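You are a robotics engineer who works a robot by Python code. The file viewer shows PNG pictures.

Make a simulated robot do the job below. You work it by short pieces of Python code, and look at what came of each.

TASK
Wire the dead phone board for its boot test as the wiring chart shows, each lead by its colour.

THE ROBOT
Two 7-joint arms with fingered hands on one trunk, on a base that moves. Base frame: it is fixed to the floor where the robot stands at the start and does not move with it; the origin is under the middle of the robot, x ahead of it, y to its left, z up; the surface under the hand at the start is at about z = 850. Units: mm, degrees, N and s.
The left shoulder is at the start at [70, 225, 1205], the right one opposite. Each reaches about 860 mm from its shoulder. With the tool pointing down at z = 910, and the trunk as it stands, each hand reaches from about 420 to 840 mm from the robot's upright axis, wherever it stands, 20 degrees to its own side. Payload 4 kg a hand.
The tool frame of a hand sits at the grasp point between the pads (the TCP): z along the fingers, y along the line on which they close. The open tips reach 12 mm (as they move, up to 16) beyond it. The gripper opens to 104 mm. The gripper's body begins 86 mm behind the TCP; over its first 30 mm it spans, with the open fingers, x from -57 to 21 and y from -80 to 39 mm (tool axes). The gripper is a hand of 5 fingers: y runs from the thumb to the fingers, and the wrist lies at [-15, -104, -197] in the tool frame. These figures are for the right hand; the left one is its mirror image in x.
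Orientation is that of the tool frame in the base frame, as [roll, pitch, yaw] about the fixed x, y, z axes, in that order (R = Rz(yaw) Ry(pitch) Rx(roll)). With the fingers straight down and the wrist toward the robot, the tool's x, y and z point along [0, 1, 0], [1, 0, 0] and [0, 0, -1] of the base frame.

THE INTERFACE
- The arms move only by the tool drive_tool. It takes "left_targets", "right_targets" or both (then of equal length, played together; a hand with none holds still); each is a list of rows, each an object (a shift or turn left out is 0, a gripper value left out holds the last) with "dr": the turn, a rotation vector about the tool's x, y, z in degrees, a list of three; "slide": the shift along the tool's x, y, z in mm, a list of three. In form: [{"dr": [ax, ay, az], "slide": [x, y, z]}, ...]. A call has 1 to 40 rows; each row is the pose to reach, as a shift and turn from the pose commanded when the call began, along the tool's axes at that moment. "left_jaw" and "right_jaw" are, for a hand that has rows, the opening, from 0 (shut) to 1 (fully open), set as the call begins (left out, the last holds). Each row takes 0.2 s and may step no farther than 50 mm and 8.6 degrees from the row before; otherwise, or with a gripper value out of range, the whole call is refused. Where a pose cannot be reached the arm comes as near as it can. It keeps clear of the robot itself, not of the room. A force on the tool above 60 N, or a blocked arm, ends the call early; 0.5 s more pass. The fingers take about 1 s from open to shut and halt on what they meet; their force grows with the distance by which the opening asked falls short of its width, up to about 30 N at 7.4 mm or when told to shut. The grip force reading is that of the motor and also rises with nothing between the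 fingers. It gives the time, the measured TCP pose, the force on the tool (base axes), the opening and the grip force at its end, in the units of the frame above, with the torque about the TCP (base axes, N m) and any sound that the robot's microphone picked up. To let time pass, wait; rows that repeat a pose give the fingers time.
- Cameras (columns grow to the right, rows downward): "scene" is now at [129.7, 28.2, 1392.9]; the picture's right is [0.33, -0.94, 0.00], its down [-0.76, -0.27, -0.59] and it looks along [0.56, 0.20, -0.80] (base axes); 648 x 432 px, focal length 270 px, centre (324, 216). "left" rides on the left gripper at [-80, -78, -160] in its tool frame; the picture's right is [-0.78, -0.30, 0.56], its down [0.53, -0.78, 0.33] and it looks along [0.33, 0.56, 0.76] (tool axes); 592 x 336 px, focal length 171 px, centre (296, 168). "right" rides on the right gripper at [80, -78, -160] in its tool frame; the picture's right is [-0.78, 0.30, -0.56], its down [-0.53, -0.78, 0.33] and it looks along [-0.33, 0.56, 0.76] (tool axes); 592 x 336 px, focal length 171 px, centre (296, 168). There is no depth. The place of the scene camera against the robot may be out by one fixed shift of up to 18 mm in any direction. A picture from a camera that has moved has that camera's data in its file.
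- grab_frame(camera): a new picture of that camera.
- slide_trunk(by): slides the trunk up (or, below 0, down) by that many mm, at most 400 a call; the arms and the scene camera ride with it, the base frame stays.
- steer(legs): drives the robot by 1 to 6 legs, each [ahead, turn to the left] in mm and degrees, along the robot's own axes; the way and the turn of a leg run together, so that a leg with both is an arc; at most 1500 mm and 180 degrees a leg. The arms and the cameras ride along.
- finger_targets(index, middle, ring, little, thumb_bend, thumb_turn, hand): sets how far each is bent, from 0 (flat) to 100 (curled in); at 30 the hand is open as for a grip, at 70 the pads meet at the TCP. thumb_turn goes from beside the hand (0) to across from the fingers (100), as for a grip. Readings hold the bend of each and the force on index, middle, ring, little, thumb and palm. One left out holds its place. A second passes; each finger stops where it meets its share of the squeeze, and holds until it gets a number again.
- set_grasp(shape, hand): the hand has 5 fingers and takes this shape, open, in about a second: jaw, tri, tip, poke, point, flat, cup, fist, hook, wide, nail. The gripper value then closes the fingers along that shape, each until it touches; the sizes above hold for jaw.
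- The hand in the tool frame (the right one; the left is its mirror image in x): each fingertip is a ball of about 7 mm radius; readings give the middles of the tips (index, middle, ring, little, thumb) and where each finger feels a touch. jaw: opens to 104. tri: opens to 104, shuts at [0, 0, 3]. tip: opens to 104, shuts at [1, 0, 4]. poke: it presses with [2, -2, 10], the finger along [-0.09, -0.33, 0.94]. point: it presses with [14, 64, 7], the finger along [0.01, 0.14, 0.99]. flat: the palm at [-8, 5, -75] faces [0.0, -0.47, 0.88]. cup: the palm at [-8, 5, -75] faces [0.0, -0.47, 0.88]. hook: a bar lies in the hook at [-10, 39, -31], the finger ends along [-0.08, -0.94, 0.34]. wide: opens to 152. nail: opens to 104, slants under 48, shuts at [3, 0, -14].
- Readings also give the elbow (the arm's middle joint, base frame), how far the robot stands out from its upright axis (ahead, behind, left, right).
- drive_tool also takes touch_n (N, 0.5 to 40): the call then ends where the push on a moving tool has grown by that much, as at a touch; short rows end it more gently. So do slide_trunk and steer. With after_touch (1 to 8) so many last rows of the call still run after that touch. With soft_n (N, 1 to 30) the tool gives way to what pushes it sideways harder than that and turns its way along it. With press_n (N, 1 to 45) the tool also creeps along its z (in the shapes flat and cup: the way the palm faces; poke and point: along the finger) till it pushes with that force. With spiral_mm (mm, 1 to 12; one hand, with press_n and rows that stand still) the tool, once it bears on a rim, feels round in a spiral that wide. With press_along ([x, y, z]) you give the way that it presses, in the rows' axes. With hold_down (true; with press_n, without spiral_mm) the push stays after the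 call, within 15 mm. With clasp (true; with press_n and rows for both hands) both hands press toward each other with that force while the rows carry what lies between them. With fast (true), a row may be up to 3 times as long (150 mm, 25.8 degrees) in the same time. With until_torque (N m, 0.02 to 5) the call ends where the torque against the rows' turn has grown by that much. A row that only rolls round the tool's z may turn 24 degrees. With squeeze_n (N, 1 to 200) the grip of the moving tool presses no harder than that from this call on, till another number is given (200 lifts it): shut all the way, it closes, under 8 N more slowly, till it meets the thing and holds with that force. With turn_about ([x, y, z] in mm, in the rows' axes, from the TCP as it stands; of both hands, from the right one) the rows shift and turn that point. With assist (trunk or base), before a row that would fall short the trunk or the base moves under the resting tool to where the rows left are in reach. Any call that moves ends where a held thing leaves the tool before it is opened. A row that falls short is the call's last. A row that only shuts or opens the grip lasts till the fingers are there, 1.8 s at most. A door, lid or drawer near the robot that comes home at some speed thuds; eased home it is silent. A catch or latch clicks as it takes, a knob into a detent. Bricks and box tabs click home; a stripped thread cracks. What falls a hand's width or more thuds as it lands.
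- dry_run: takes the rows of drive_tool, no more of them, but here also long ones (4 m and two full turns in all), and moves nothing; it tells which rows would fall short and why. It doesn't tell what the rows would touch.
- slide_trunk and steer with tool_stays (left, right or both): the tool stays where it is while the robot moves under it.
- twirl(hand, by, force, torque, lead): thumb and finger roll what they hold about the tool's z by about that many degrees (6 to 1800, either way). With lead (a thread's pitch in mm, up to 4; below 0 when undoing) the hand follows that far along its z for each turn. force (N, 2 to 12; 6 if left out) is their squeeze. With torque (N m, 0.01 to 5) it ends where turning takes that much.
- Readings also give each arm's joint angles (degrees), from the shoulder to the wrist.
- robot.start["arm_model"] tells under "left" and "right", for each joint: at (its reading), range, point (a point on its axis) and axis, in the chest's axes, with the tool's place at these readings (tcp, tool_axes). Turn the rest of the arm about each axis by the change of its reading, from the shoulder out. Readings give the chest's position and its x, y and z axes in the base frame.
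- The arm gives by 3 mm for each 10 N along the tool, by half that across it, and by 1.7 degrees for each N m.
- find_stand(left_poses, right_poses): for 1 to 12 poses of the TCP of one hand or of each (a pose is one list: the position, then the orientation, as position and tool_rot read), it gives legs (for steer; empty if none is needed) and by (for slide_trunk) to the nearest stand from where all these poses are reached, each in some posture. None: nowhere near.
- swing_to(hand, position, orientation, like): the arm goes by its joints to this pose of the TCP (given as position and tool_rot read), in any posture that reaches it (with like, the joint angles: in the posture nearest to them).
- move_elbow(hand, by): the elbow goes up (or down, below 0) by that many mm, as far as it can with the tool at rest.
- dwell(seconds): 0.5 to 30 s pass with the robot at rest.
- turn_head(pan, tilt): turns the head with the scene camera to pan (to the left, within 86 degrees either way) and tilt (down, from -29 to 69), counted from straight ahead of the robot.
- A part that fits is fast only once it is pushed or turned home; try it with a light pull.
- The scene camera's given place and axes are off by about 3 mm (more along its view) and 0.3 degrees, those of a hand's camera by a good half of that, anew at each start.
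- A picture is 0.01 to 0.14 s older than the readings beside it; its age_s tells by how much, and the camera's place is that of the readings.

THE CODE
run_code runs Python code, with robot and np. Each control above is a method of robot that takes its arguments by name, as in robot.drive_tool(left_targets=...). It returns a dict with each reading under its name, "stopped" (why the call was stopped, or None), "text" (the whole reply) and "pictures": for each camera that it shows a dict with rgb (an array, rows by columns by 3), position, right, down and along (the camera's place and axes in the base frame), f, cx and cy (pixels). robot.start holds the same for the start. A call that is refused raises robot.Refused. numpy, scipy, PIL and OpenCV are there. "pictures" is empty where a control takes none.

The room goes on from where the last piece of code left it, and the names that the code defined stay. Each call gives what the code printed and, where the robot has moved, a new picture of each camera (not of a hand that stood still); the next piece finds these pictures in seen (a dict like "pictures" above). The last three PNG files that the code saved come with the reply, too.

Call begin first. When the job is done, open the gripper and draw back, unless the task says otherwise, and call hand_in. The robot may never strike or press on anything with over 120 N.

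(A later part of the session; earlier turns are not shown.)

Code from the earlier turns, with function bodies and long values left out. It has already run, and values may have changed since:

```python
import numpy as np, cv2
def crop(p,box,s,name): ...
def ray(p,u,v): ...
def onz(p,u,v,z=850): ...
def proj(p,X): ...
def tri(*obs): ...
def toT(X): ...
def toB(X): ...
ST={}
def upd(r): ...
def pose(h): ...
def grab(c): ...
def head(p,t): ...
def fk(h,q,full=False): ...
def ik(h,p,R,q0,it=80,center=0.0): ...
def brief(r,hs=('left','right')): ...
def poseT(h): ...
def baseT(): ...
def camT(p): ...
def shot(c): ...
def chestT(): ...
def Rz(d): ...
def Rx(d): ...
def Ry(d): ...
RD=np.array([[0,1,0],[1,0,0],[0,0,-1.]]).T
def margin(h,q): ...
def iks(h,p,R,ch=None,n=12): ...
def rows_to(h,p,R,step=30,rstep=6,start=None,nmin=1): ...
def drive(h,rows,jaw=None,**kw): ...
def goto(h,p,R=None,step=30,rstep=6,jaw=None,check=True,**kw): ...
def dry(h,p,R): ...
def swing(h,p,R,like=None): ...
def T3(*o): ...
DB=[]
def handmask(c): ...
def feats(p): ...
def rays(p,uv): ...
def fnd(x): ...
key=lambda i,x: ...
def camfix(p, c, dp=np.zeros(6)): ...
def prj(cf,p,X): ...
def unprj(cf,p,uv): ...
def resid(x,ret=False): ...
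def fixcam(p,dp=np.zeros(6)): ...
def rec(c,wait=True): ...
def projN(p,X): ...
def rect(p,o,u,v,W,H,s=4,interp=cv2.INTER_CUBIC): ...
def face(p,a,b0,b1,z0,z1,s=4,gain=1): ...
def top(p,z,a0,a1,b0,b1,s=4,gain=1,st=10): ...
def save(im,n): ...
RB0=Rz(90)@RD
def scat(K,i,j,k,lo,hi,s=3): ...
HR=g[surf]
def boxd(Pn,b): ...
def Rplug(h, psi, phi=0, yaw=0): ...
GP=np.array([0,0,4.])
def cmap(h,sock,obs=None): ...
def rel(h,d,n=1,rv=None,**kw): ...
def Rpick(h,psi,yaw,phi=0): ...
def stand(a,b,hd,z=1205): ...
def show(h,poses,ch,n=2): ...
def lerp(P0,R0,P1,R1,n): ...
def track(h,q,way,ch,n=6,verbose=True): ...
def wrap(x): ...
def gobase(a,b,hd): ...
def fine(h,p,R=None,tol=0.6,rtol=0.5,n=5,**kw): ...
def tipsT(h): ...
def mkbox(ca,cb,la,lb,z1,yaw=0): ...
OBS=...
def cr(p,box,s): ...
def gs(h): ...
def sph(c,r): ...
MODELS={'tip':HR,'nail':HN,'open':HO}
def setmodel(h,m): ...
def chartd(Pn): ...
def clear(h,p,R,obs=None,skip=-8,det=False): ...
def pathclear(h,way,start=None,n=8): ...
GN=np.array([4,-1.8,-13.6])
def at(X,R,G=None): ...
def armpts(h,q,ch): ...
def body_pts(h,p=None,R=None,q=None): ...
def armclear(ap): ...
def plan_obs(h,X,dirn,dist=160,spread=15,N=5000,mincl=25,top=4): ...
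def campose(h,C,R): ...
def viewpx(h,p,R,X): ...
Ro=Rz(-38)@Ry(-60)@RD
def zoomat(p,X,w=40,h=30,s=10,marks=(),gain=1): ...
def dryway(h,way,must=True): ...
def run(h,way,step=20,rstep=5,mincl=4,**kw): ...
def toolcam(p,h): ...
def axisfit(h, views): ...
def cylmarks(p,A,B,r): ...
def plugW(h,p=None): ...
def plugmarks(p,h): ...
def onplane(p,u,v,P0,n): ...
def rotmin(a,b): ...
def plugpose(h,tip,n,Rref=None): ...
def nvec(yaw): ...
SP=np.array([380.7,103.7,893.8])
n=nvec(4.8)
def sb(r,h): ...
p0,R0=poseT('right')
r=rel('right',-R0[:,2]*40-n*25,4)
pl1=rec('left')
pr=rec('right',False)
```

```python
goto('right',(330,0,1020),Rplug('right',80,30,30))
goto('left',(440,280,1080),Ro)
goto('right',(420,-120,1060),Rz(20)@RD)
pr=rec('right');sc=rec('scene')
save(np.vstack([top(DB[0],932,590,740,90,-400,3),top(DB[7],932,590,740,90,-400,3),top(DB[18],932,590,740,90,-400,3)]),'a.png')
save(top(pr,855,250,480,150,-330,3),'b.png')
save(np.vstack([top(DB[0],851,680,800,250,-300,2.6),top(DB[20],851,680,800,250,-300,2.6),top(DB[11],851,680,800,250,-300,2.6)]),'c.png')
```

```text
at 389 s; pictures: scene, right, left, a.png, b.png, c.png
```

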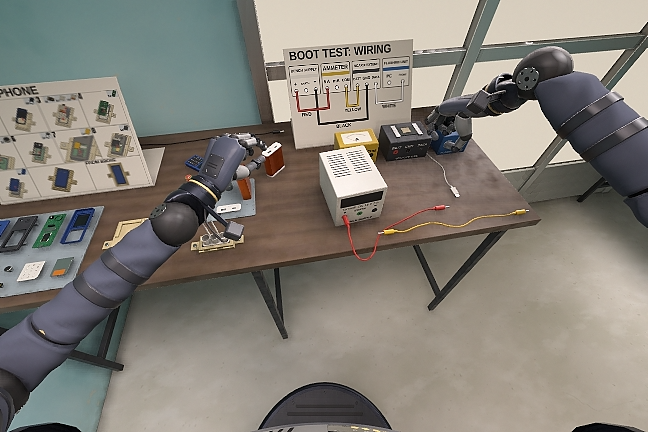

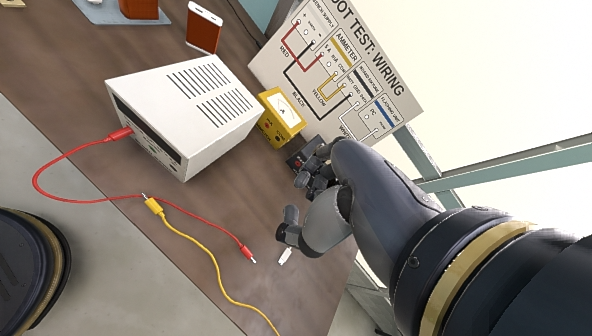

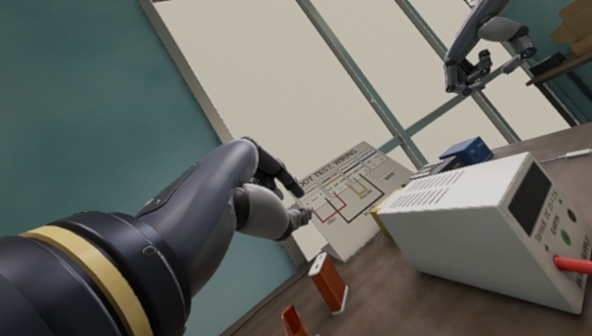

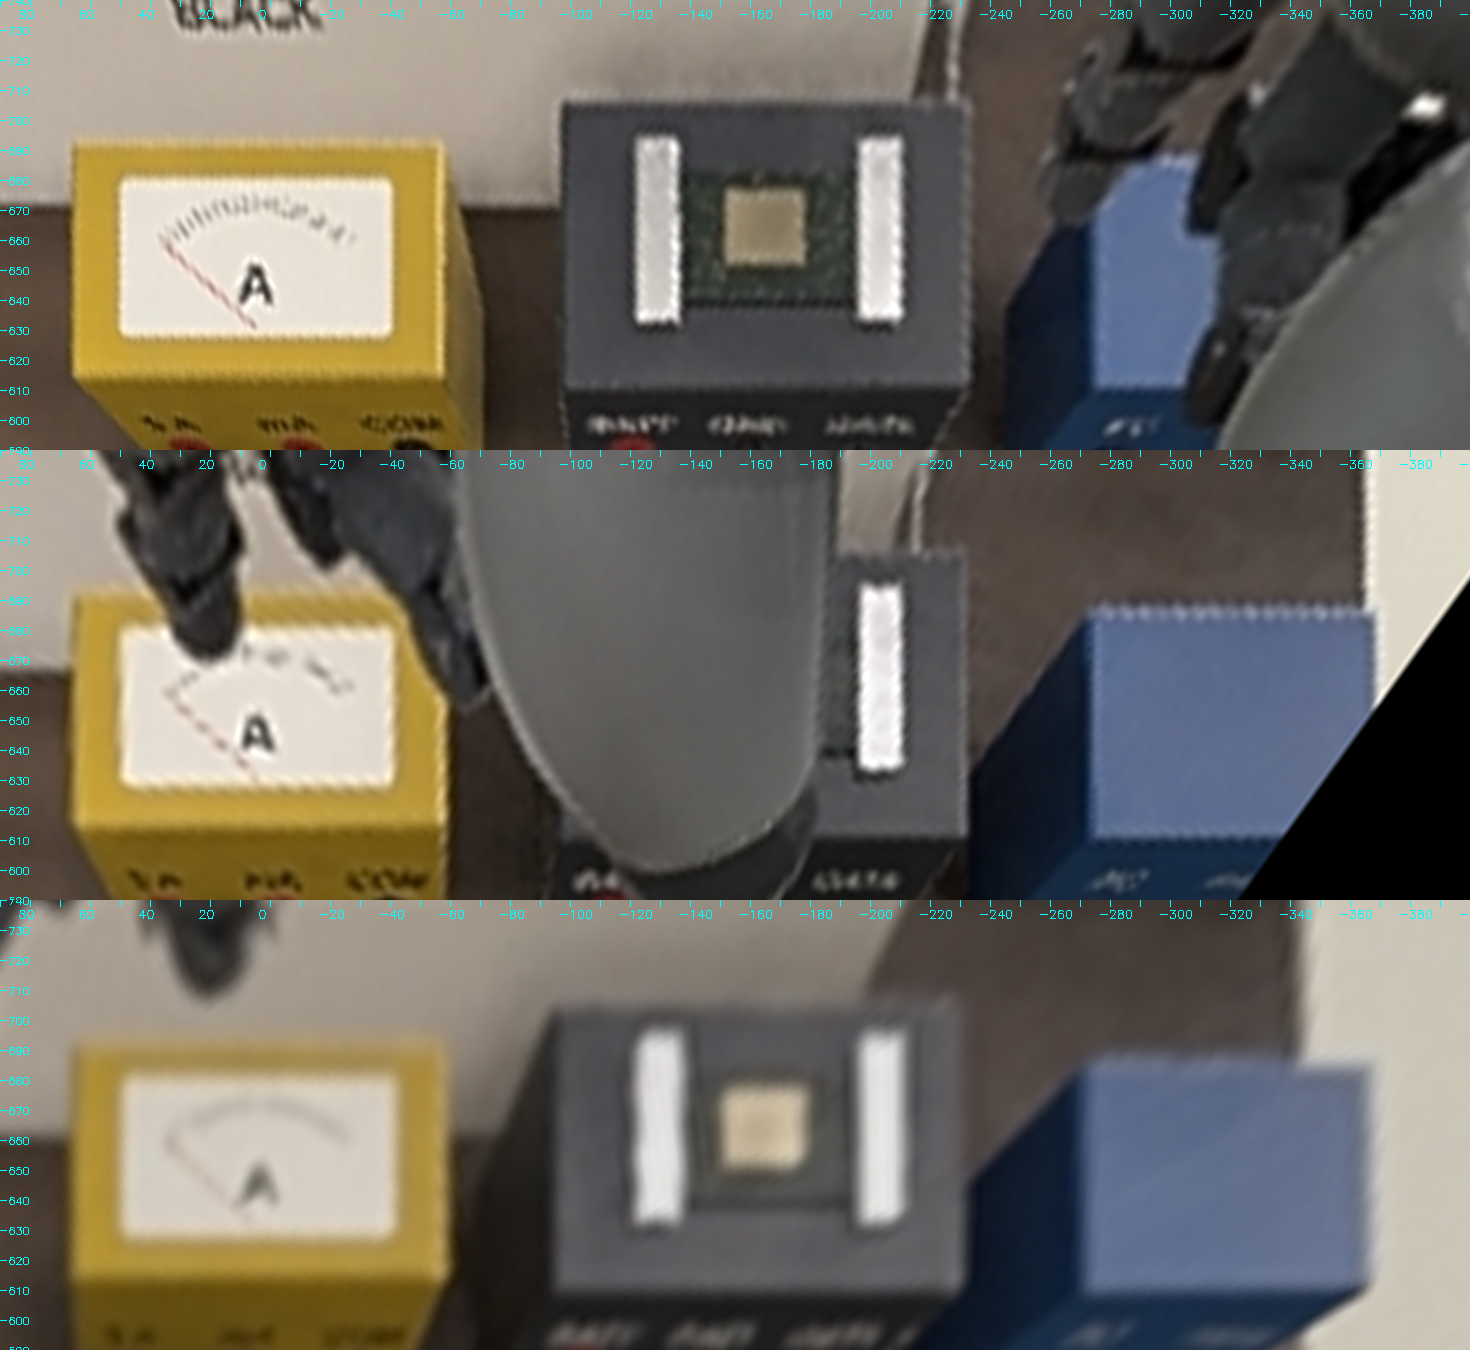

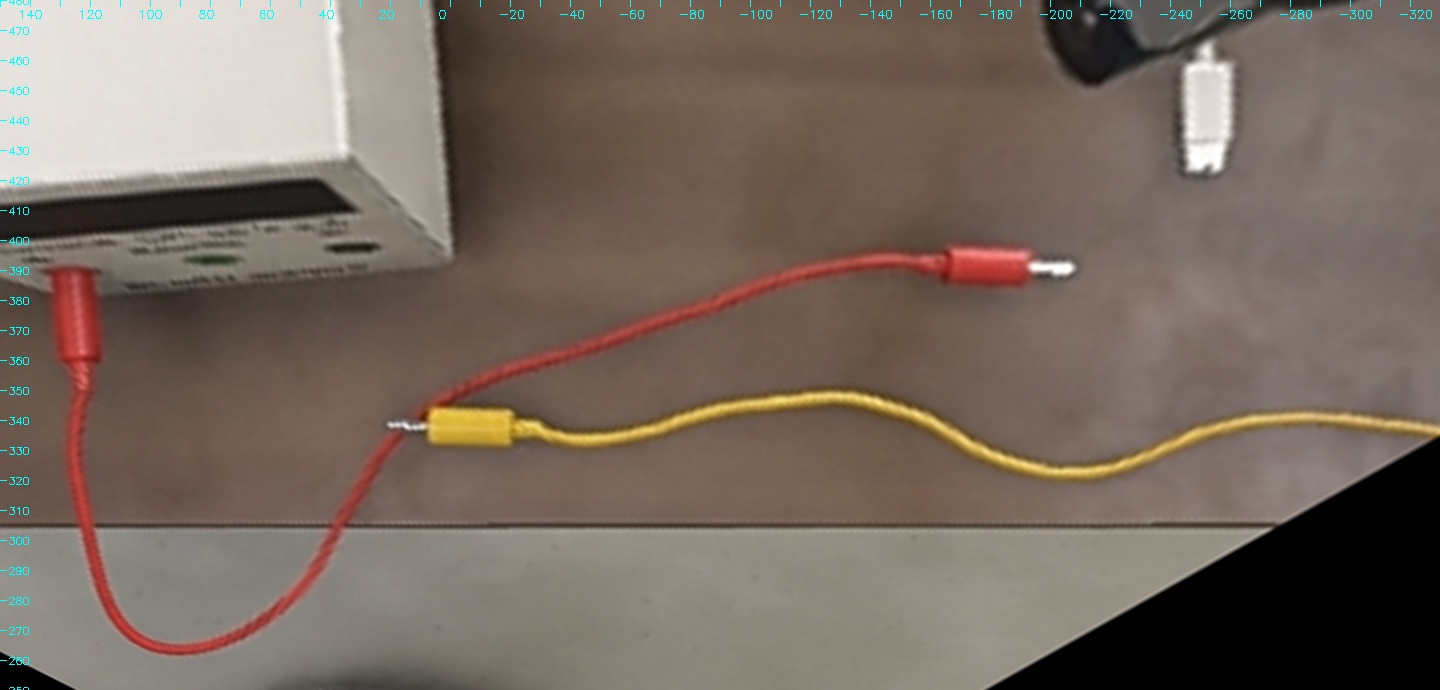

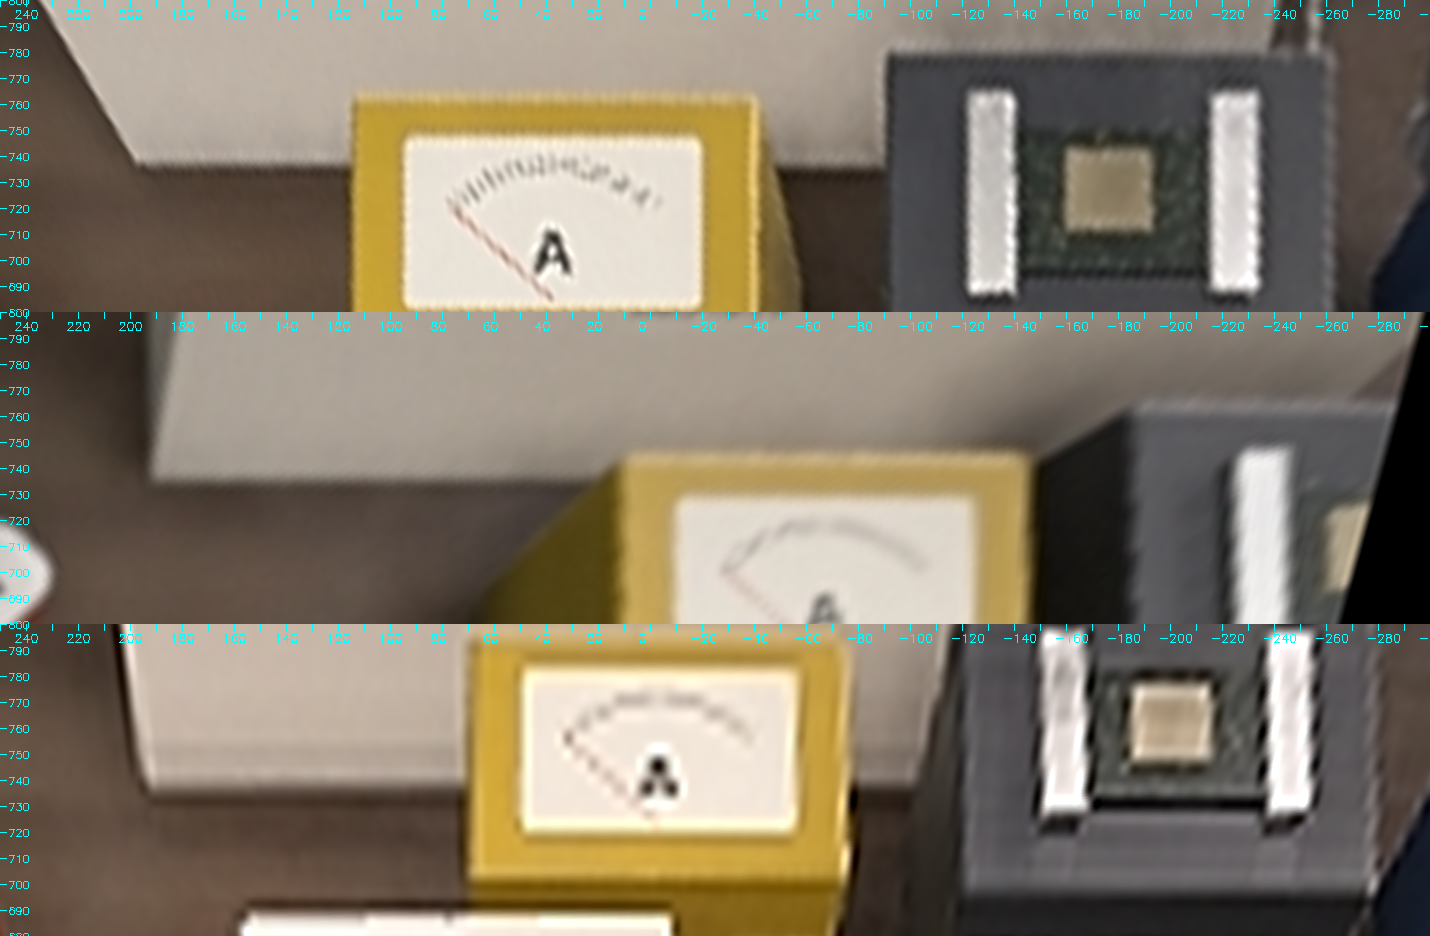

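```python
OBS['amm']=mkbox(652.5,3.5,79,123,932.5);OBS['fix']=mkbox(661,-166,96,136,940);OBS['fla']=mkbox(652,-324.5,78,97,928)
OBS['chart']=mkbox(815,-23,160,433,856)
def chartd(Pn):
    m=(Pn[:,1]>-250)&(Pn[:,1]<203)&(Pn[:,2]<1120)
    return ((730+0.52*(Pn[m,2]-850)-Pn[m,0])*0.885).min() if m.any() else 999
setmodel('left','nail')
GNL=GN*[-1,1,1]
for sh in(80,100,120):
    o=dict(OBS);o['sup']=mkbox(469,67+sh,169,130,978,0)
    print(sh,[(phi,round(min(clear('left',at((a,46.3,889),Rplug('left',82,phi),GNL),Rplug('left',82,phi),o) for a in(570,585,599)))) for phi in(10,0,-10,-20,-30,-40)])
for s in[(60,-100,0,1205),(60,-100,15,1205),(60,-100,15,1280),(40,-200,20,1250)]:
    print(s);ch=stand(*s)
    show('left',[('5A%d'%f,at((585,46,889),Rplug('left',82,f),GNL),Rplug('left',82,f)) for f in(-10,-25)]+[('pick',(391,-179,843),Rpick('left',82,-90))],ch,2)
    show('right',[('back',(700,40,905),Ry(8)@Rx(10)@RB0)],ch,1)
```

```text
80 [(10, -3), (0, -7), (-10, -14), (-20, -22), (-30, -28), (-40, -33)]
100 [(10, 1), (0, 4), (-10, 4), (-20, -5), (-30, -12), (-40, -18)]
120 [(10, 1), (0, 4), (-10, 4), (-20, 4), (-30, 4), (-40, 0)]
(60, -100, 0, 1205)
   5A-10 [  92   24 -115   97 -105   90  -11] 25 elb [ 439.  241. 1210.] wr [ 541.  -24. 1083.]
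   5A-10 [  67   27  -81   97   52 -113  158] 2 elb [ 409.  257. 1088.] wr [ 541.  -24. 1083.]
   5A-25 [  85   35 -103  102 -108   85  -16] 30 elb [ 409.  299. 1174.] wr [ 541.   29. 1095.]
   5A-25 [  57   33  -66  102   52 -106  152] 9 elb [ 375.  288. 1054.] wr [ 541.   29. 1095.]
   pick [ -2  -5 -57 121 -30 -95  48] 18 elb [132.  81. 877.] wr [ 287. -137. 1036.]
   pick [  -2   -5  -56  121  150   94 -133] 14 elb [128.  78. 878.] wr [ 287. -137. 1036.]
   back none
(60, -100, 15, 1205)
   5A-10 [  91    3 -114   81 -103   88  -21] 26 elb [ 389.  219. 1204.] wr [ 541.  -24. 1083.]
   5A-25 [  88   13 -107   86 -103   80  -24] 35 elb [ 370.  271. 1188.] wr [ 541.   29. 1095.]
   pick [  4  -9 -66 113 -24 -92  46] 14 elb [116.  73. 884.] wr [ 287. -137. 1036.]
   pick [  82  -13 -118  113 -145   83  -52] 10 elb [ 396.  130. 1152.] wr [ 287. -137. 1036.]
   back [ 74  17 -80  47 -61  59 122] 40 elb [ 505. -297. 1120.] wr [ 739.  -97. 1077.]
(60, -100, 15, 1280)
   5A-10 [  81    1 -114   74 -111   86  -21] 24 elb [ 386.  208. 1219.] wr [ 541.  -24. 1083.]
   5A-10 [  30  -15  -33   74  -25 -108  106] 7 elb [ 259.   87. 1014.] wr [ 541.  -24. 1083.]
   5A-25 [  78   11 -107   80 -111   76  -25] 34 elb [ 367.  260. 1208.] wr [ 541.   29. 1095.]
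   5A-25 [  45    6  -58   80   27 -103  131] 12 elb [ 297.  217. 1054.] wr [ 541.   29. 1095.]
   pick [  3  -4 -67 104 -24 -80  53] 19 elb [102.  99. 953.] wr [ 287. -137. 1036.]
   back [ 68  12 -81  34 -57  57 111] 32 elb [ 493. -266. 1163.] wr [ 739.  -97. 1077.]
(40, -200, 20, 1250)
   5A-10 [  84    7 -112   72 -113   83  -34] 30 elb [ 329.  167. 1206.] wr [ 541.  -24. 1083.]
   5A-10 [  37  -10  -31   72  -18 -106   98] 9 elb [ 249.   45. 1003.] wr [ 541.  -24. 1083.]
   5A-25 [  81   15 -104   74 -108   75  -41] 38 elb [ 306.  206. 1193.] wr [ 541.   29. 1095.]
   5A-25 [ 58  13 -66  74  42 -95 126] 20 elb [ 272.  184. 1083.] wr [ 541.   29. 1095.]
   pick [ 10   6 -62 115  -9 -83  46] 29 elb [ 85.  73. 927.] wr [ 287. -137. 1036.]
   back none
at 389 s; pictures: none, as the robot has not moved
```

```python
def relb(x,y,z):
    a,b,hd=baseT();return np.array([a,b,0])+Rz(hd)@[x,y,z]
def tuck(h,z=1150,x=430,y=230):
    s=1 if h=='left' else -1;hd=baseT()[2];p0,R0=poseT(h)
    R=Rz(hd-20*s)@Ry(-25)@RD;way=[]
    if p0[2]<z-60:way.append(('up',np.array([p0[0],p0[1],z-50]),R0))
    way.append(('tuck',relb(x,y*s,z),R))
    return run(h,way,step=35,rstep=7,mincl=-1)
tuck('left');tuck('right')
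gobase(-30,-110,10);brief(ST)
head(0,55)
```

```text
left hand would fall short: row 2 (row 2: joint 4 at its end (1 is at the shoulder); short by 49.0 mm and 9.0 degrees; the last pose is in reach with the trunk moved by -100.0 mm; with assist the robot looks for a place from which the rows are in reach)

Traceback (most recent call last):
  File "code55", line 10, in <module>
    tuck('left');tuck('right')
    ~~~~^^^^^^^^
  File "code55", line 9, in tuck
    return run(h,way,step=35,rstep=7,mincl=-1)
  File "code45", line 8, in run
    dryway(h,way)
    ~~~~~~^^^^^^^
  File "code44", line 8, in dryway
    if must:raise RuntimeError('out of reach')
            ^^^^^^^^^^^^^^^^^^^^^^^^^^^^^^^^^^
RuntimeError: out of reach
at 389 s; pictures: scene
```

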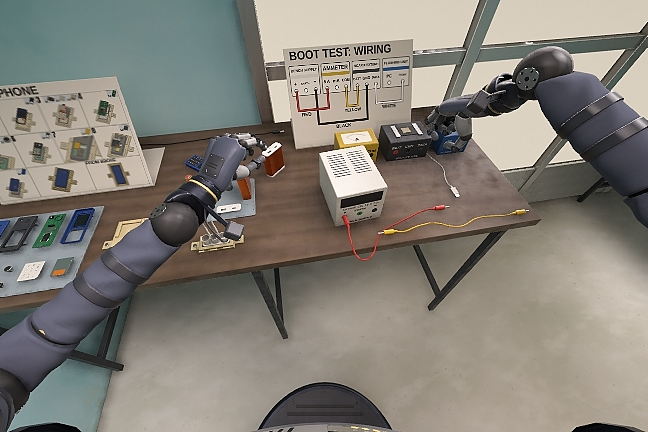

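```python
def tuck(h,z=1130,x=520,y=200):
    s=1 if h=='left' else -1;hd=baseT()[2];p0,R0=poseT(h)
    R=Rz(hd-25*s)@Ry(-25)@RD;way=[]
    if p0[2]<z-60:way.append(('up',np.array([p0[0],p0[1],z-50]),R0))
    way.append(('tuck',relb(x,y*s,z),R))
    return run(h,way,step=35,rstep=7,mincl=-1)
tuck('left');tuck('right')
gobase(-30,-110,10);brief(ST)
head(0,55)
```

```text
goto right stop None err [-0.  -2.8 -2. ] 0.3
base [-24.2 -90.6   9. ]
t=403 stop=None
 left p=[ 458.1  188.7 1130.7] rpy=[155.1  -0.1  74.5] F=[-0.2  0.3  0.6] gap=11.0 ff=[0.1, 0.1, 0.0, 0.0, 0.0, 0.0] q=[ 60  72 -58 131  46 -48  45]
 right p=[ 522.6 -208.  1128.5] rpy=[155.   -0.1 124.3] F=[0.3 0.6 0.4] gap=21.4 ff=[0.0, 0.0, 0.0, 0.0, 0.0, 0.1] q=[ 48  68 -44 130  48 -51  39]
at 404 s; pictures: scene, right, left
```

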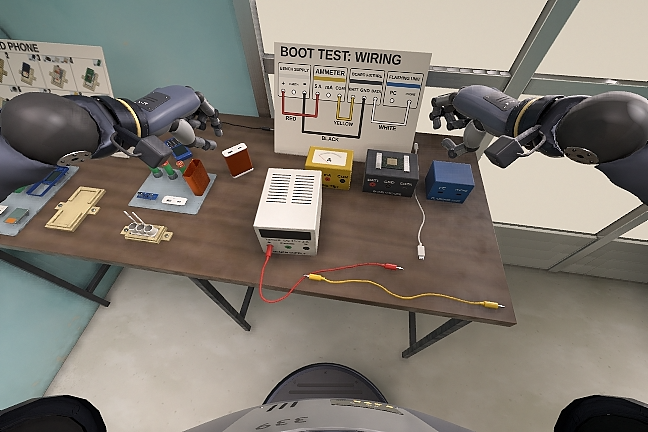

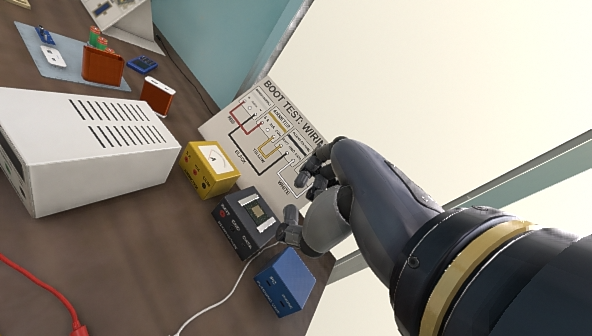

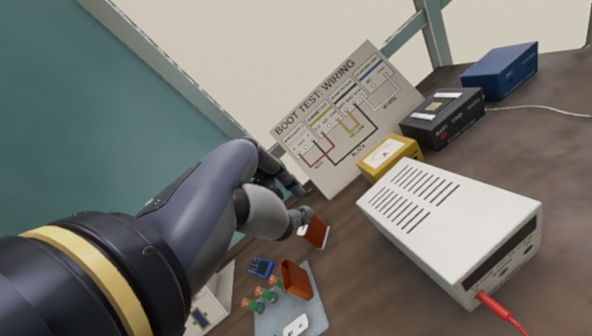

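```python
r=upd(robot.set_grasp(shape='fist',hand='right'));print(r['right_fingertips'])
Rp=Rx(25)@RB0
MODELS['fist']=np.vstack([HR[HR[:,2]<-18],sph((0,-30,-25),14)]);setmodel('right','fist')
run('right',[('a',np.array([462,-90,960.]),Rp),('b',np.array([462,-40,870.]),Rp)],step=30)
r=rel('right',(0,30,0),10,touch_n=4);brief(r,['right']);print(r.get('right_touch'))
r=rel('right',(0,25,0),8,touch_n=36);brief(r,['right']);print(r.get('right_touch'))
sc=rec('scene');save(top(sc,977.5,360,580,260,-20,3),'a.png')
```

```text
[[4.6, -5.4, -53.6], [-9.9, -8.4, -52.0], [-25.1, -9.2, -58.0], [-38.1, -9.8, -60.3], [20.8, 20.5, -19.4]]
goto right stop None err [ 0.1  1.1 -3.1] 0.3
t=412 stop=stopped in row 10 (right hand): the force on the tool changed by as much as was asked; the commanded pose now lies on the row's line, as far along as the tool got
 right p=[464.2 -14.3 871.2] rpy=[ 155.2   -0.1 -179.8] F=[ 0.2 -1.2 -0.6] gap=0.1 ff=[0.0, 0.0, 0.0, 0.1, 1.7, 0.0] q=[ 40  33 -64  87 103 -39 -64]
[None, None, None, None, [17.2, 23.2, -12.2]]
t=414 stop=None
 right p=[462.7   3.1 870.5] rpy=[ 154.9   -0.1 -179.2] F=[ -1.2 -16.4  -0.3] gap=0.1 ff=[0.1, 0.0, 0.0, 0.0, 13.3, 0.0] q=[ 40  30 -63  85 100 -40 -63]
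[None, None, None, None, [17.0, 21.9, -8.8]]
at 415 s; pictures: scene, right, a.png
```

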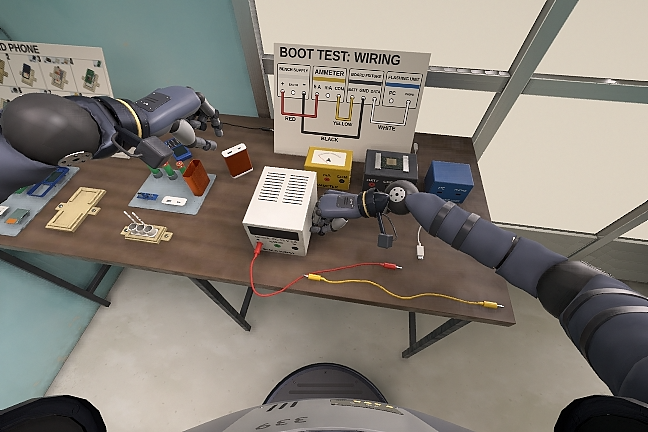

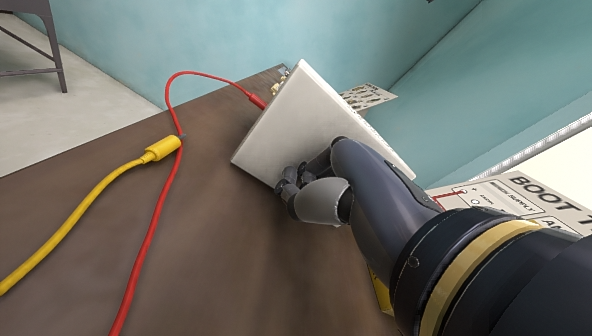

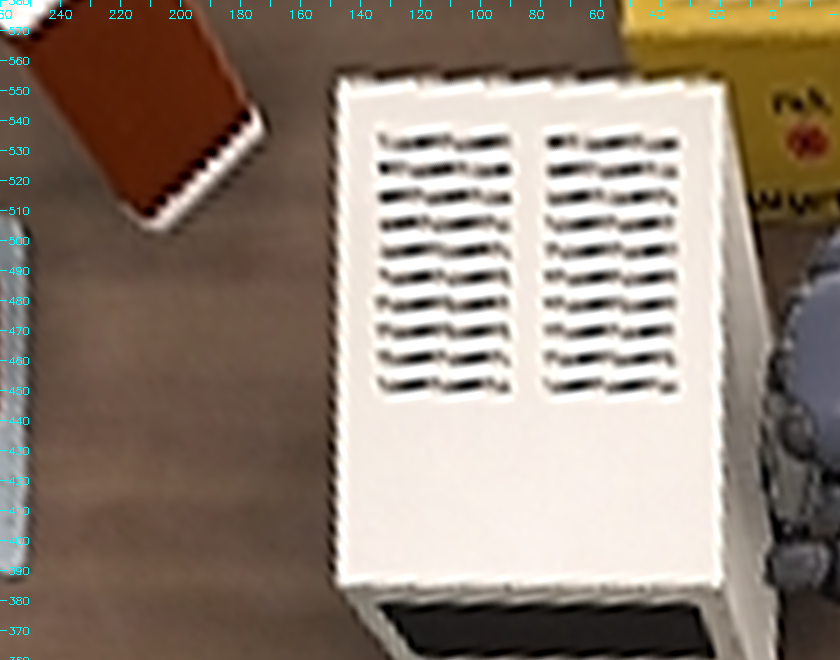

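```python
rel('right',(0,-8,0),2);rel('right',(13,0,0),2)
r=rel('right',(0,45,0),14,touch_n=32);brief(r,['right']);print(r.get('right_touch'))
sc=rec('scene');save(top(sc,977.5,360,580,280,0,3),'a.png')
```

```text
t=420 stop=None
 right p=[475.7  39.9 869.1] rpy=[ 154.7    0.  -179.7] F=[ -0.4 -16.7  -0.3] gap=0.0 ff=[0.0, 3.5, 0.1, 0.1, 13.2, 0.1] q=[ 42  24 -64  79 100 -39 -62]
[None, [-10.5, 31.3, -27.3], None, None, [16.4, 25.8, -11.9]]
at 421 s; pictures: scene, right, a.png
```

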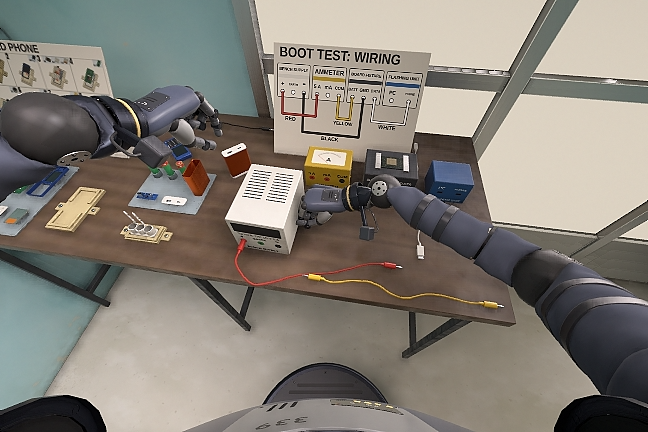

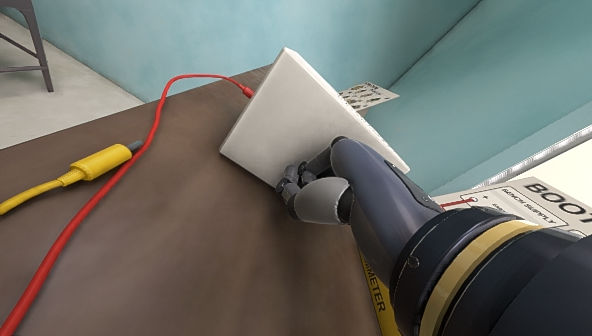

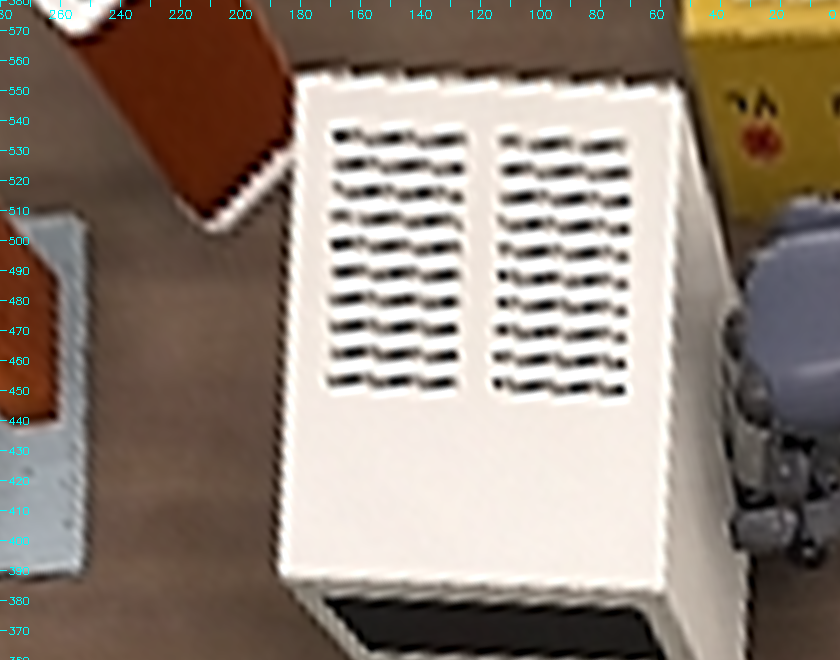

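```python
rel('right',(0,-6,0),2);rel('right',(0,0,0),2,rv=(0,0,7))
r=rel('right',(-4,58,0),18,touch_n=32);brief(r,['right']);print(r.get('right_touch'))
rel('right',(0,-40,10),3)
setmodel('right','fist');OBS['sup']=mkbox(466,172,169,130,978,4)
run('right',[('a',np.array([480,-100,1000.]),Rp)],step=30)
sc=rec('scene');pr=rec('right',False);save(np.hstack([top(q,977.5,360,580,280,60,3) for q in(sc,pr)]),'a.png')
save(top(pr,855,290,450,100,-240,4),'b.png')
```

```text
t=427 stop=None
 right p=[476.7  92.2 869.3] rpy=[ 154.3    0.  -173.6] F=[  3.3 -18.6  -0.3] gap=0.0 ff=[0.1, 19.4, 0.0, 0.1, 2.7, 0.0] q=[ 46  14 -64  67 103 -44 -70]
[None, [-9.9, 29.6, -27.5], None, None, [15.6, 25.7, -13.4]]
at 430 s; pictures: scene, right, a.png, b.png
```

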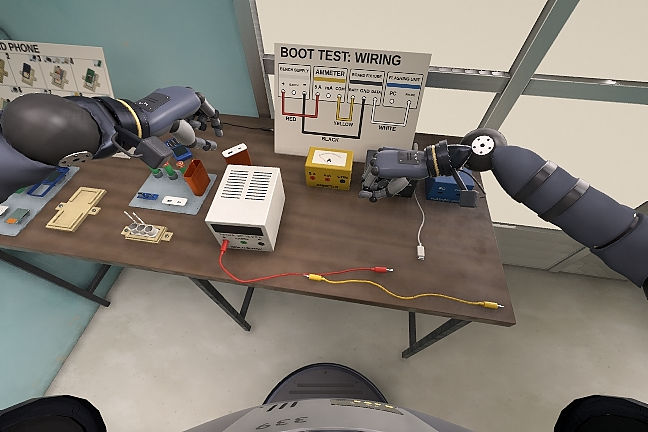

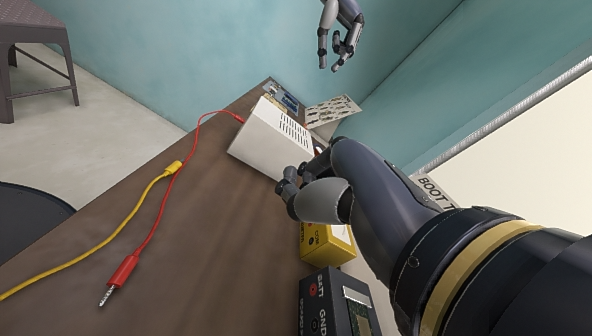

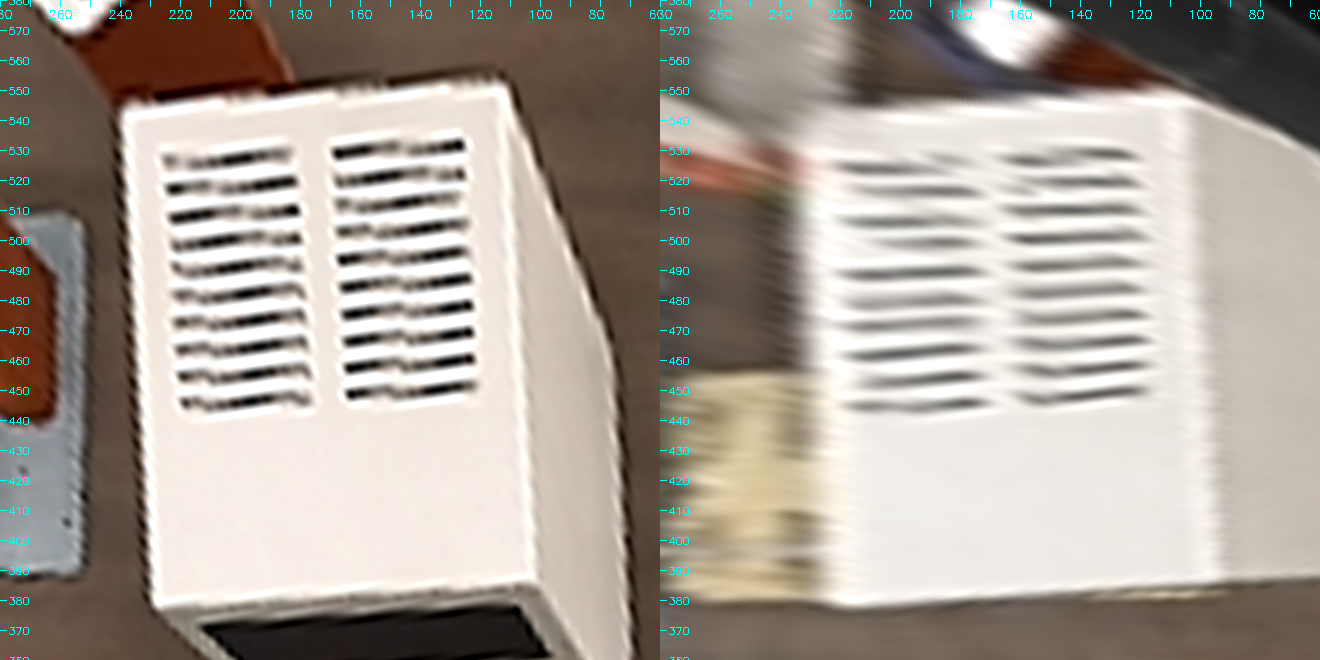

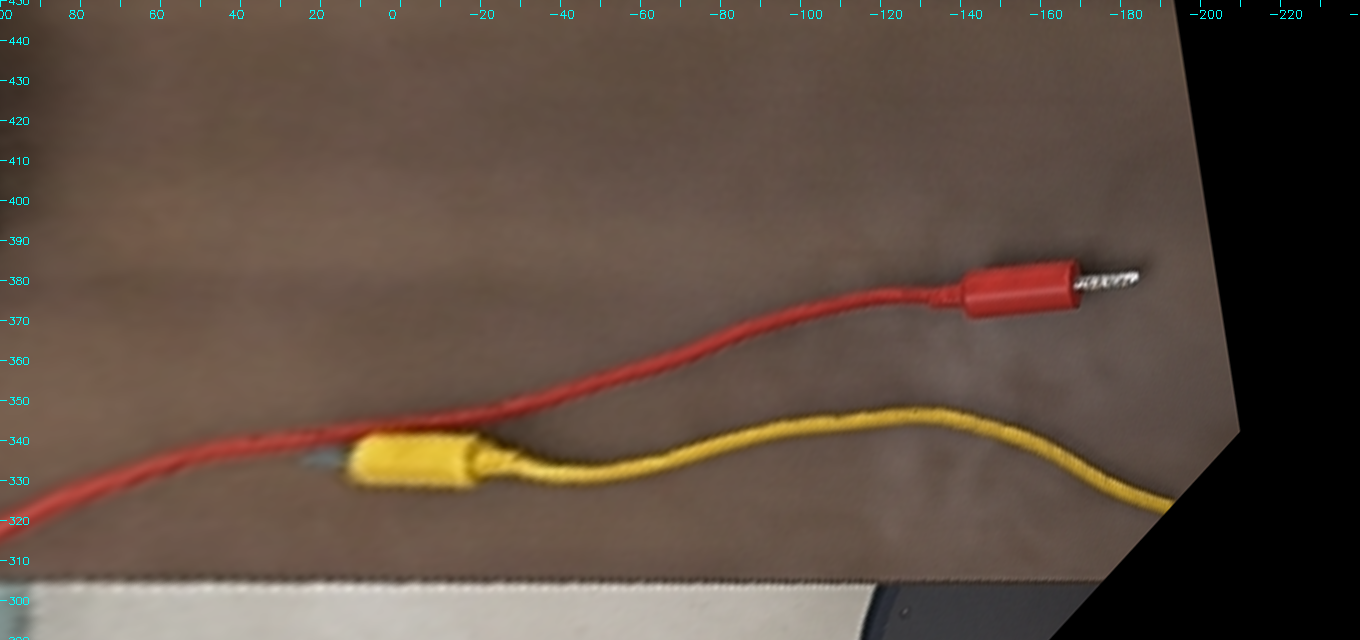

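```python
OBS['sup']=mkbox(465,169,169,130,978,4)
run('right',[('park',np.array([470,-400,1080.]),Rz(30)@Ry(-20)@RD)],step=35)
upd(robot.set_grasp(shape='tip',hand='right'));drive('right',[{}]*3,jaw=0.05,squeeze_n=200);setmodel('right','tip');setmodel('left','tip')
def W(nm,X,R,G=GP): return (nm,at(X,R,G),R)
for psi in(65,72):
    print(psi,[(phi,round(min(clear('left',at((a,46.3,889),Rplug('left',psi,phi),GP),Rplug('left',psi,phi)) for a in(570,585,599)))) for phi in(10,0,-10,-20,-30,-40)])
psi=68
way=[W('above',(378,-154,930),Rpick('left',psi,-84)),W('pick',(378,-154,857),Rpick('left',psi,-84)),W('up',(400,-110,900),Rplug('left',psi,-5,-60)),W('mid',(480,0,900),Rplug('left',psi,-10,-15)),W('pre',(560,46,890),Rplug('left',psi,-10,0))]
ch=chestT();print(ch[0])
for q in iks('left',way[0][1],way[0][2]):
    print(np.round(q));track('left',q,way,ch)
```

```text
goto right stop None err [ 3.1 -0.3  1.6] 0.2
65 [(10, 9), (0, 9), (-10, 9), (-20, 0), (-30, -10), (-40, -19)]
72 [(10, 7), (0, 7), (-10, 7), (-20, -1), (-30, -11), (-40, -21)]
[ -25.7  -91.  1271.6]
[ 20.   3. -61. 116.  -4. -88.  69.]
   above [ 22   4 -63 116  -3 -88  71] m 27 e 0.0 elb [140. 171. 970.]
   pick [ 15   6 -62 108  -8 -75  70] m 28 e 0.0 elb [ 98. 172. 955.]
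   up [ 12  -2 -53 112 -18 -93  78] m 21 e 0.0 elb [ 90. 128. 952.]
   mid [  15  -12  -33   99  -33 -102   98] m 11 e 0.0 elb [121.  77. 968.]
   pre [  30  -14  -27   77  -31 -100  112] m 9 e 0.0 elb [ 192.   84. 1003.]
[  76.    8. -110.  116. -156.   76.  -52.]
   above [  77    8 -111  116 -155   76  -51] m 8 e 0.0 elb [ 320.  219. 1192.]
   pick [  76    3 -123  108 -162   68  -41] m 2 e 0.0 elb [ 323.  192. 1184.]
   up [  80    6 -116  112 -147   82  -29] m 2 e 0.0 elb [ 326.  207. 1206.]
   mid [  86    9 -118   99 -125   85   -4] m 20 e 0.0 elb [ 327.  225. 1241.]
   pre [  83    7 -115   77 -120   83   -9] m 29 e 0.0 elb [ 328.  213. 1225.]
[  -1.  -14.  -44.  116.  162.   82. -140.]
   above [  -1  -14  -44  116  162   82 -140] m 2 e 0.0 elb [ 30.  53. 954.]
   pick [  -6  -11  -41  108  162   68 -139] m 2 e 0.0 elb [  1.  63. 951.]
   up [   3   -9  -45  112  155   88 -113] m 2 e 0.0 elb [ 51.  81. 950.]
   mid [ 10 -21 -26  99 137  96 -90] m 2 e 0.0 elb [100.  29. 975.]
   pre [ 26 -21 -17  77 138  95 -75] m 2 e 0.0 elb [ 179.   44. 1006.]
at 437 s; pictures: scene, right
```

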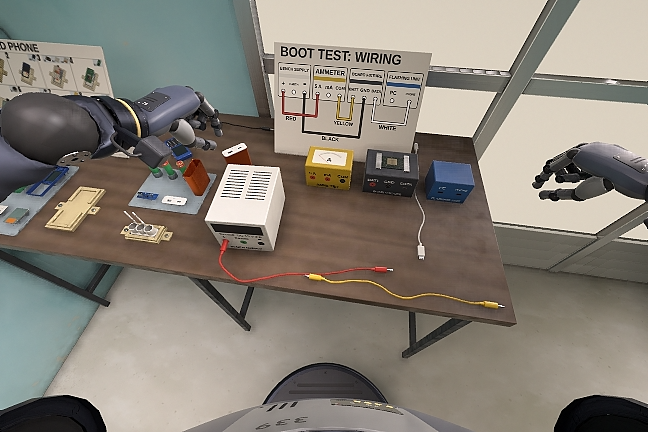

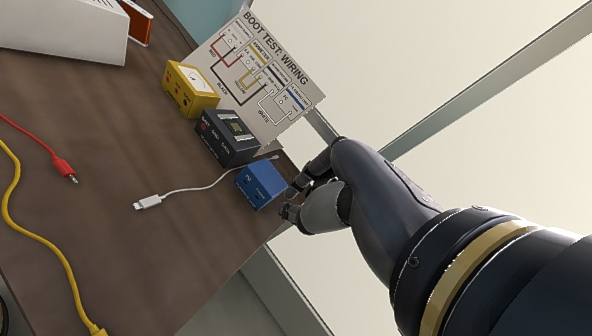

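```python
Rk=Rpick('left',68,-84)
ph=np.array([400,-60,1120.])
qs=iks('left',ph,Rk,n=20)
for q in qs:print(np.round(q))
qq=[q for q in qs if q[5]>0 and q[2]<-70][0]
run('left',[('a',np.array([440,60,1150.]),Rz(-15)@Ry(-10)@RD)],step=35)
r=swing('left',ph,Rk,qq);brief(r,['left'])
print(dryway('left',way,False))
```

```text
[ 100.   28.  -94.  130. -124.   74.  -66.]
[ 84.  28. -79. 130.  51. -86. 105.]
t=443 stop=None
 left p=[ 399.3  -59.  1119.4] rpy=[-179.8   21.8   96.2] F=[ 0.1 -0.  -0.2] gap=11.0 ff=[0.0, 0.1, 0.0, 0.1, 0.0, 0.0] q=[  99   28  -94  130 -125   75  -67]
True
at 443 s; pictures: scene, left
```

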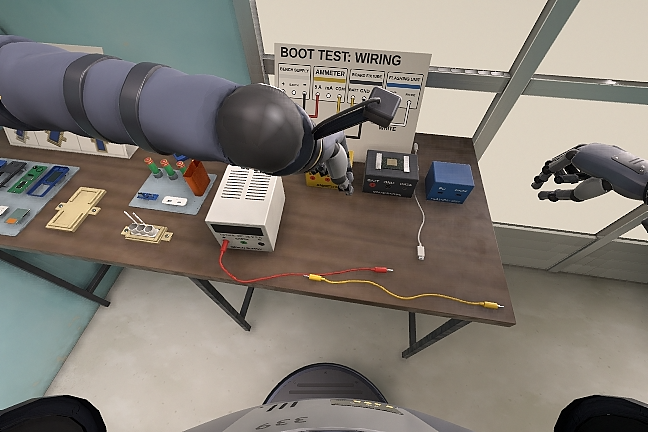

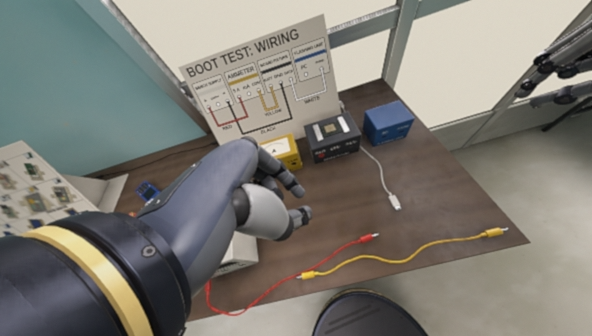

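```python
drive('left',[{}]*3,jaw=0.21)
run('left',[W('above',(378,-130,900),Rk)],step=30)
pl=rec('left');brief(ST,['left']);print(ST['left_fingertips'])
save(top(pl,855.8,350,410,-110,-200,10),'a.png')
```

```text
goto left stop None err [ 0.1 -2.4  1.9] 0.3
t=447 stop=None
 left p=[ 378.  -130.8  906. ] rpy=[179.7  22.3  96. ] F=[ 0.1 -0.3  0.5] gap=22.3 ff=[0.1, 0.1, 0.0, 0.0, 0.0, 0.1] q=[  73   12 -112  116 -162   73  -52]
[[0.0, 18.3, 3.7], [8.7, -3.0, -47.0], [25.3, -7.5, -55.2], [36.2, -7.8, -60.7], [0.1, -19.6, 3.5]]
at 447 s; pictures: scene, left, a.png
```

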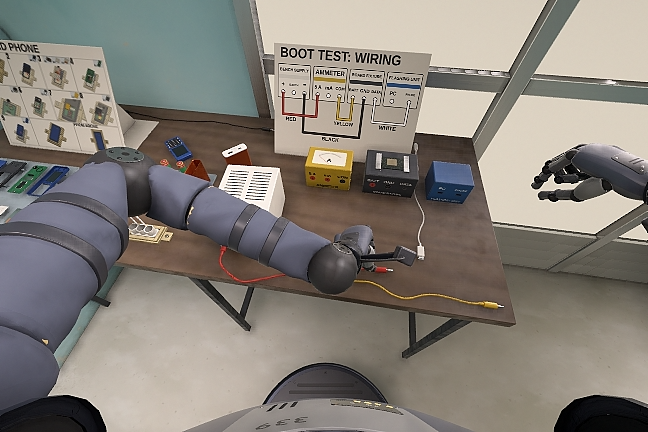

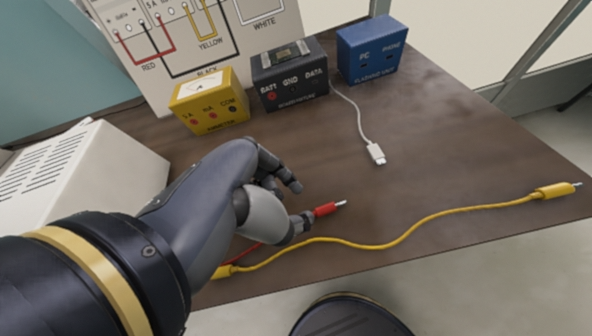

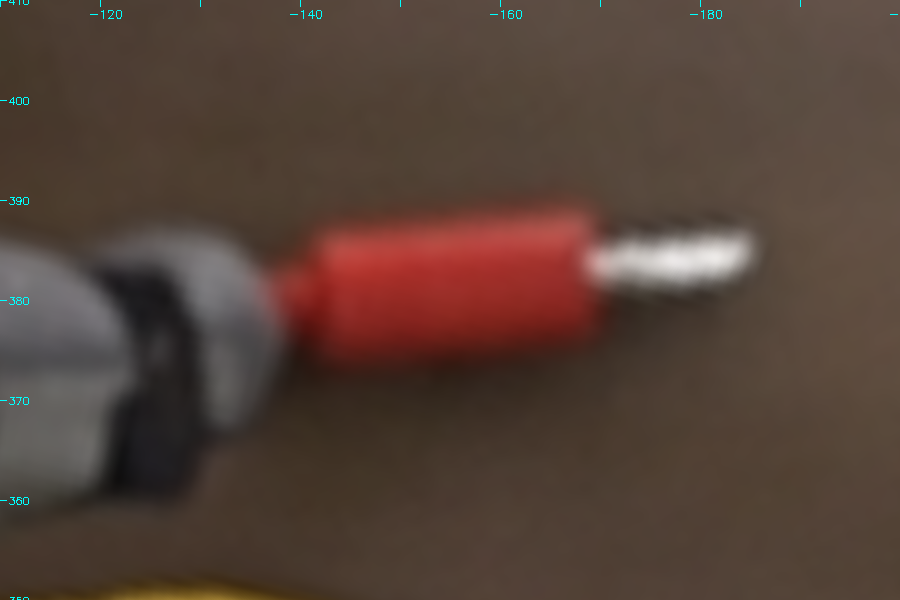

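```python
def down_along(h): return (poseT(h)[1].T@[0,0,-1]).tolist()
def setdown(h,X,R,G,press=3):
    tgt=at((X[0],X[1],869),R,G)
    dryway(h,[('a',tgt+[0,0,10],R),('b',tgt-[0,0,14],R)])
    goto(h,tgt+[0,0,10],R,step=20);goto(h,tgt,R);e=fine(h,tgt,R,n=3,tol=0.9)
    r=rel(h,(-e[0],-e[1],-18),12,touch_n=2)
    r=drive(h,[{}]*4,press_n=press,press_along=down_along(h));print('down',tipsT(h),toT(r[h+'_wrist_force']));gs(h)
def pinch(h,sq=5,press=3):
    r=drive(h,[{}]*5,jaw=0,squeeze_n=sq,press_n=press,press_along=down_along(h));print('pinch',r['stopped'],tipsT(h),toT(r[h+'_wrist_force']));gs(h)
def firm(h,levels=(9,14,19)):
    for sq in levels:
        r=drive(h,[{}]*4,jaw=0,squeeze_n=sq);print('sq',sq,r['stopped'],r[h+'_grip_force']);gs(h)
        if r['stopped'] or ST[h+'_finger forces'][0]<2:return False
    return True
def own(h,p=None,s=9):
    p=p or rec(h);return cr(p,(250,165,340,240) if h=='right' else (252,165,342,240),s)
Rk=Rpick('left',68,-86)
setdown('left',(381,-154),Rk,GP,press=4);i1=own('left')
pinch('left',press=4);i2=own('left')
r=rel('left',(0,0,8),2);print(r['stopped']);gs('left')
save(np.hstack([i1,i2]),'a.png')
```

```text
goto left stop None err [ 1.5  0.8 -3.8] 0.3
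down (array([ 399.3, -151.8,  859.4]), array([ 361.4, -154.2,  859.7])) [0.6 0.4 3.3]
  tips [0.0, 18.3, 3.7] [0.1, -19.6, 3.5] touch [[5.9, -20.4, 10.8]] ff [0.0, 0.0, 0.0, 0.0, 3.3, 0.0] gap 22.4
pinch None (array([ 390.6, -153.9,  859.5]), array([ 368.9, -155.3,  859.1])) [-0.5 -1.3  4.4]
  tips [-1.3, 9.6, 4.3] [-1.1, -12.2, 4.7] touch [[0.1, 4.6, 6.3], [0.9, -8.7, 6.9]] ff [5.7, 0.1, 0.0, 0.1, 8.0, 0.0] gap 2.8
None
  tips [-0.4, 11.3, 3.7] [0.6, -12.1, 3.4] touch [[0.1, 6.1, 5.9], [-0.2, -5.3, 4.7]] ff [3.6, 0.0, 0.0, 0.1, 3.6, 0.1] gap 4.8
at 458 s; pictures: scene, left, a.png
```

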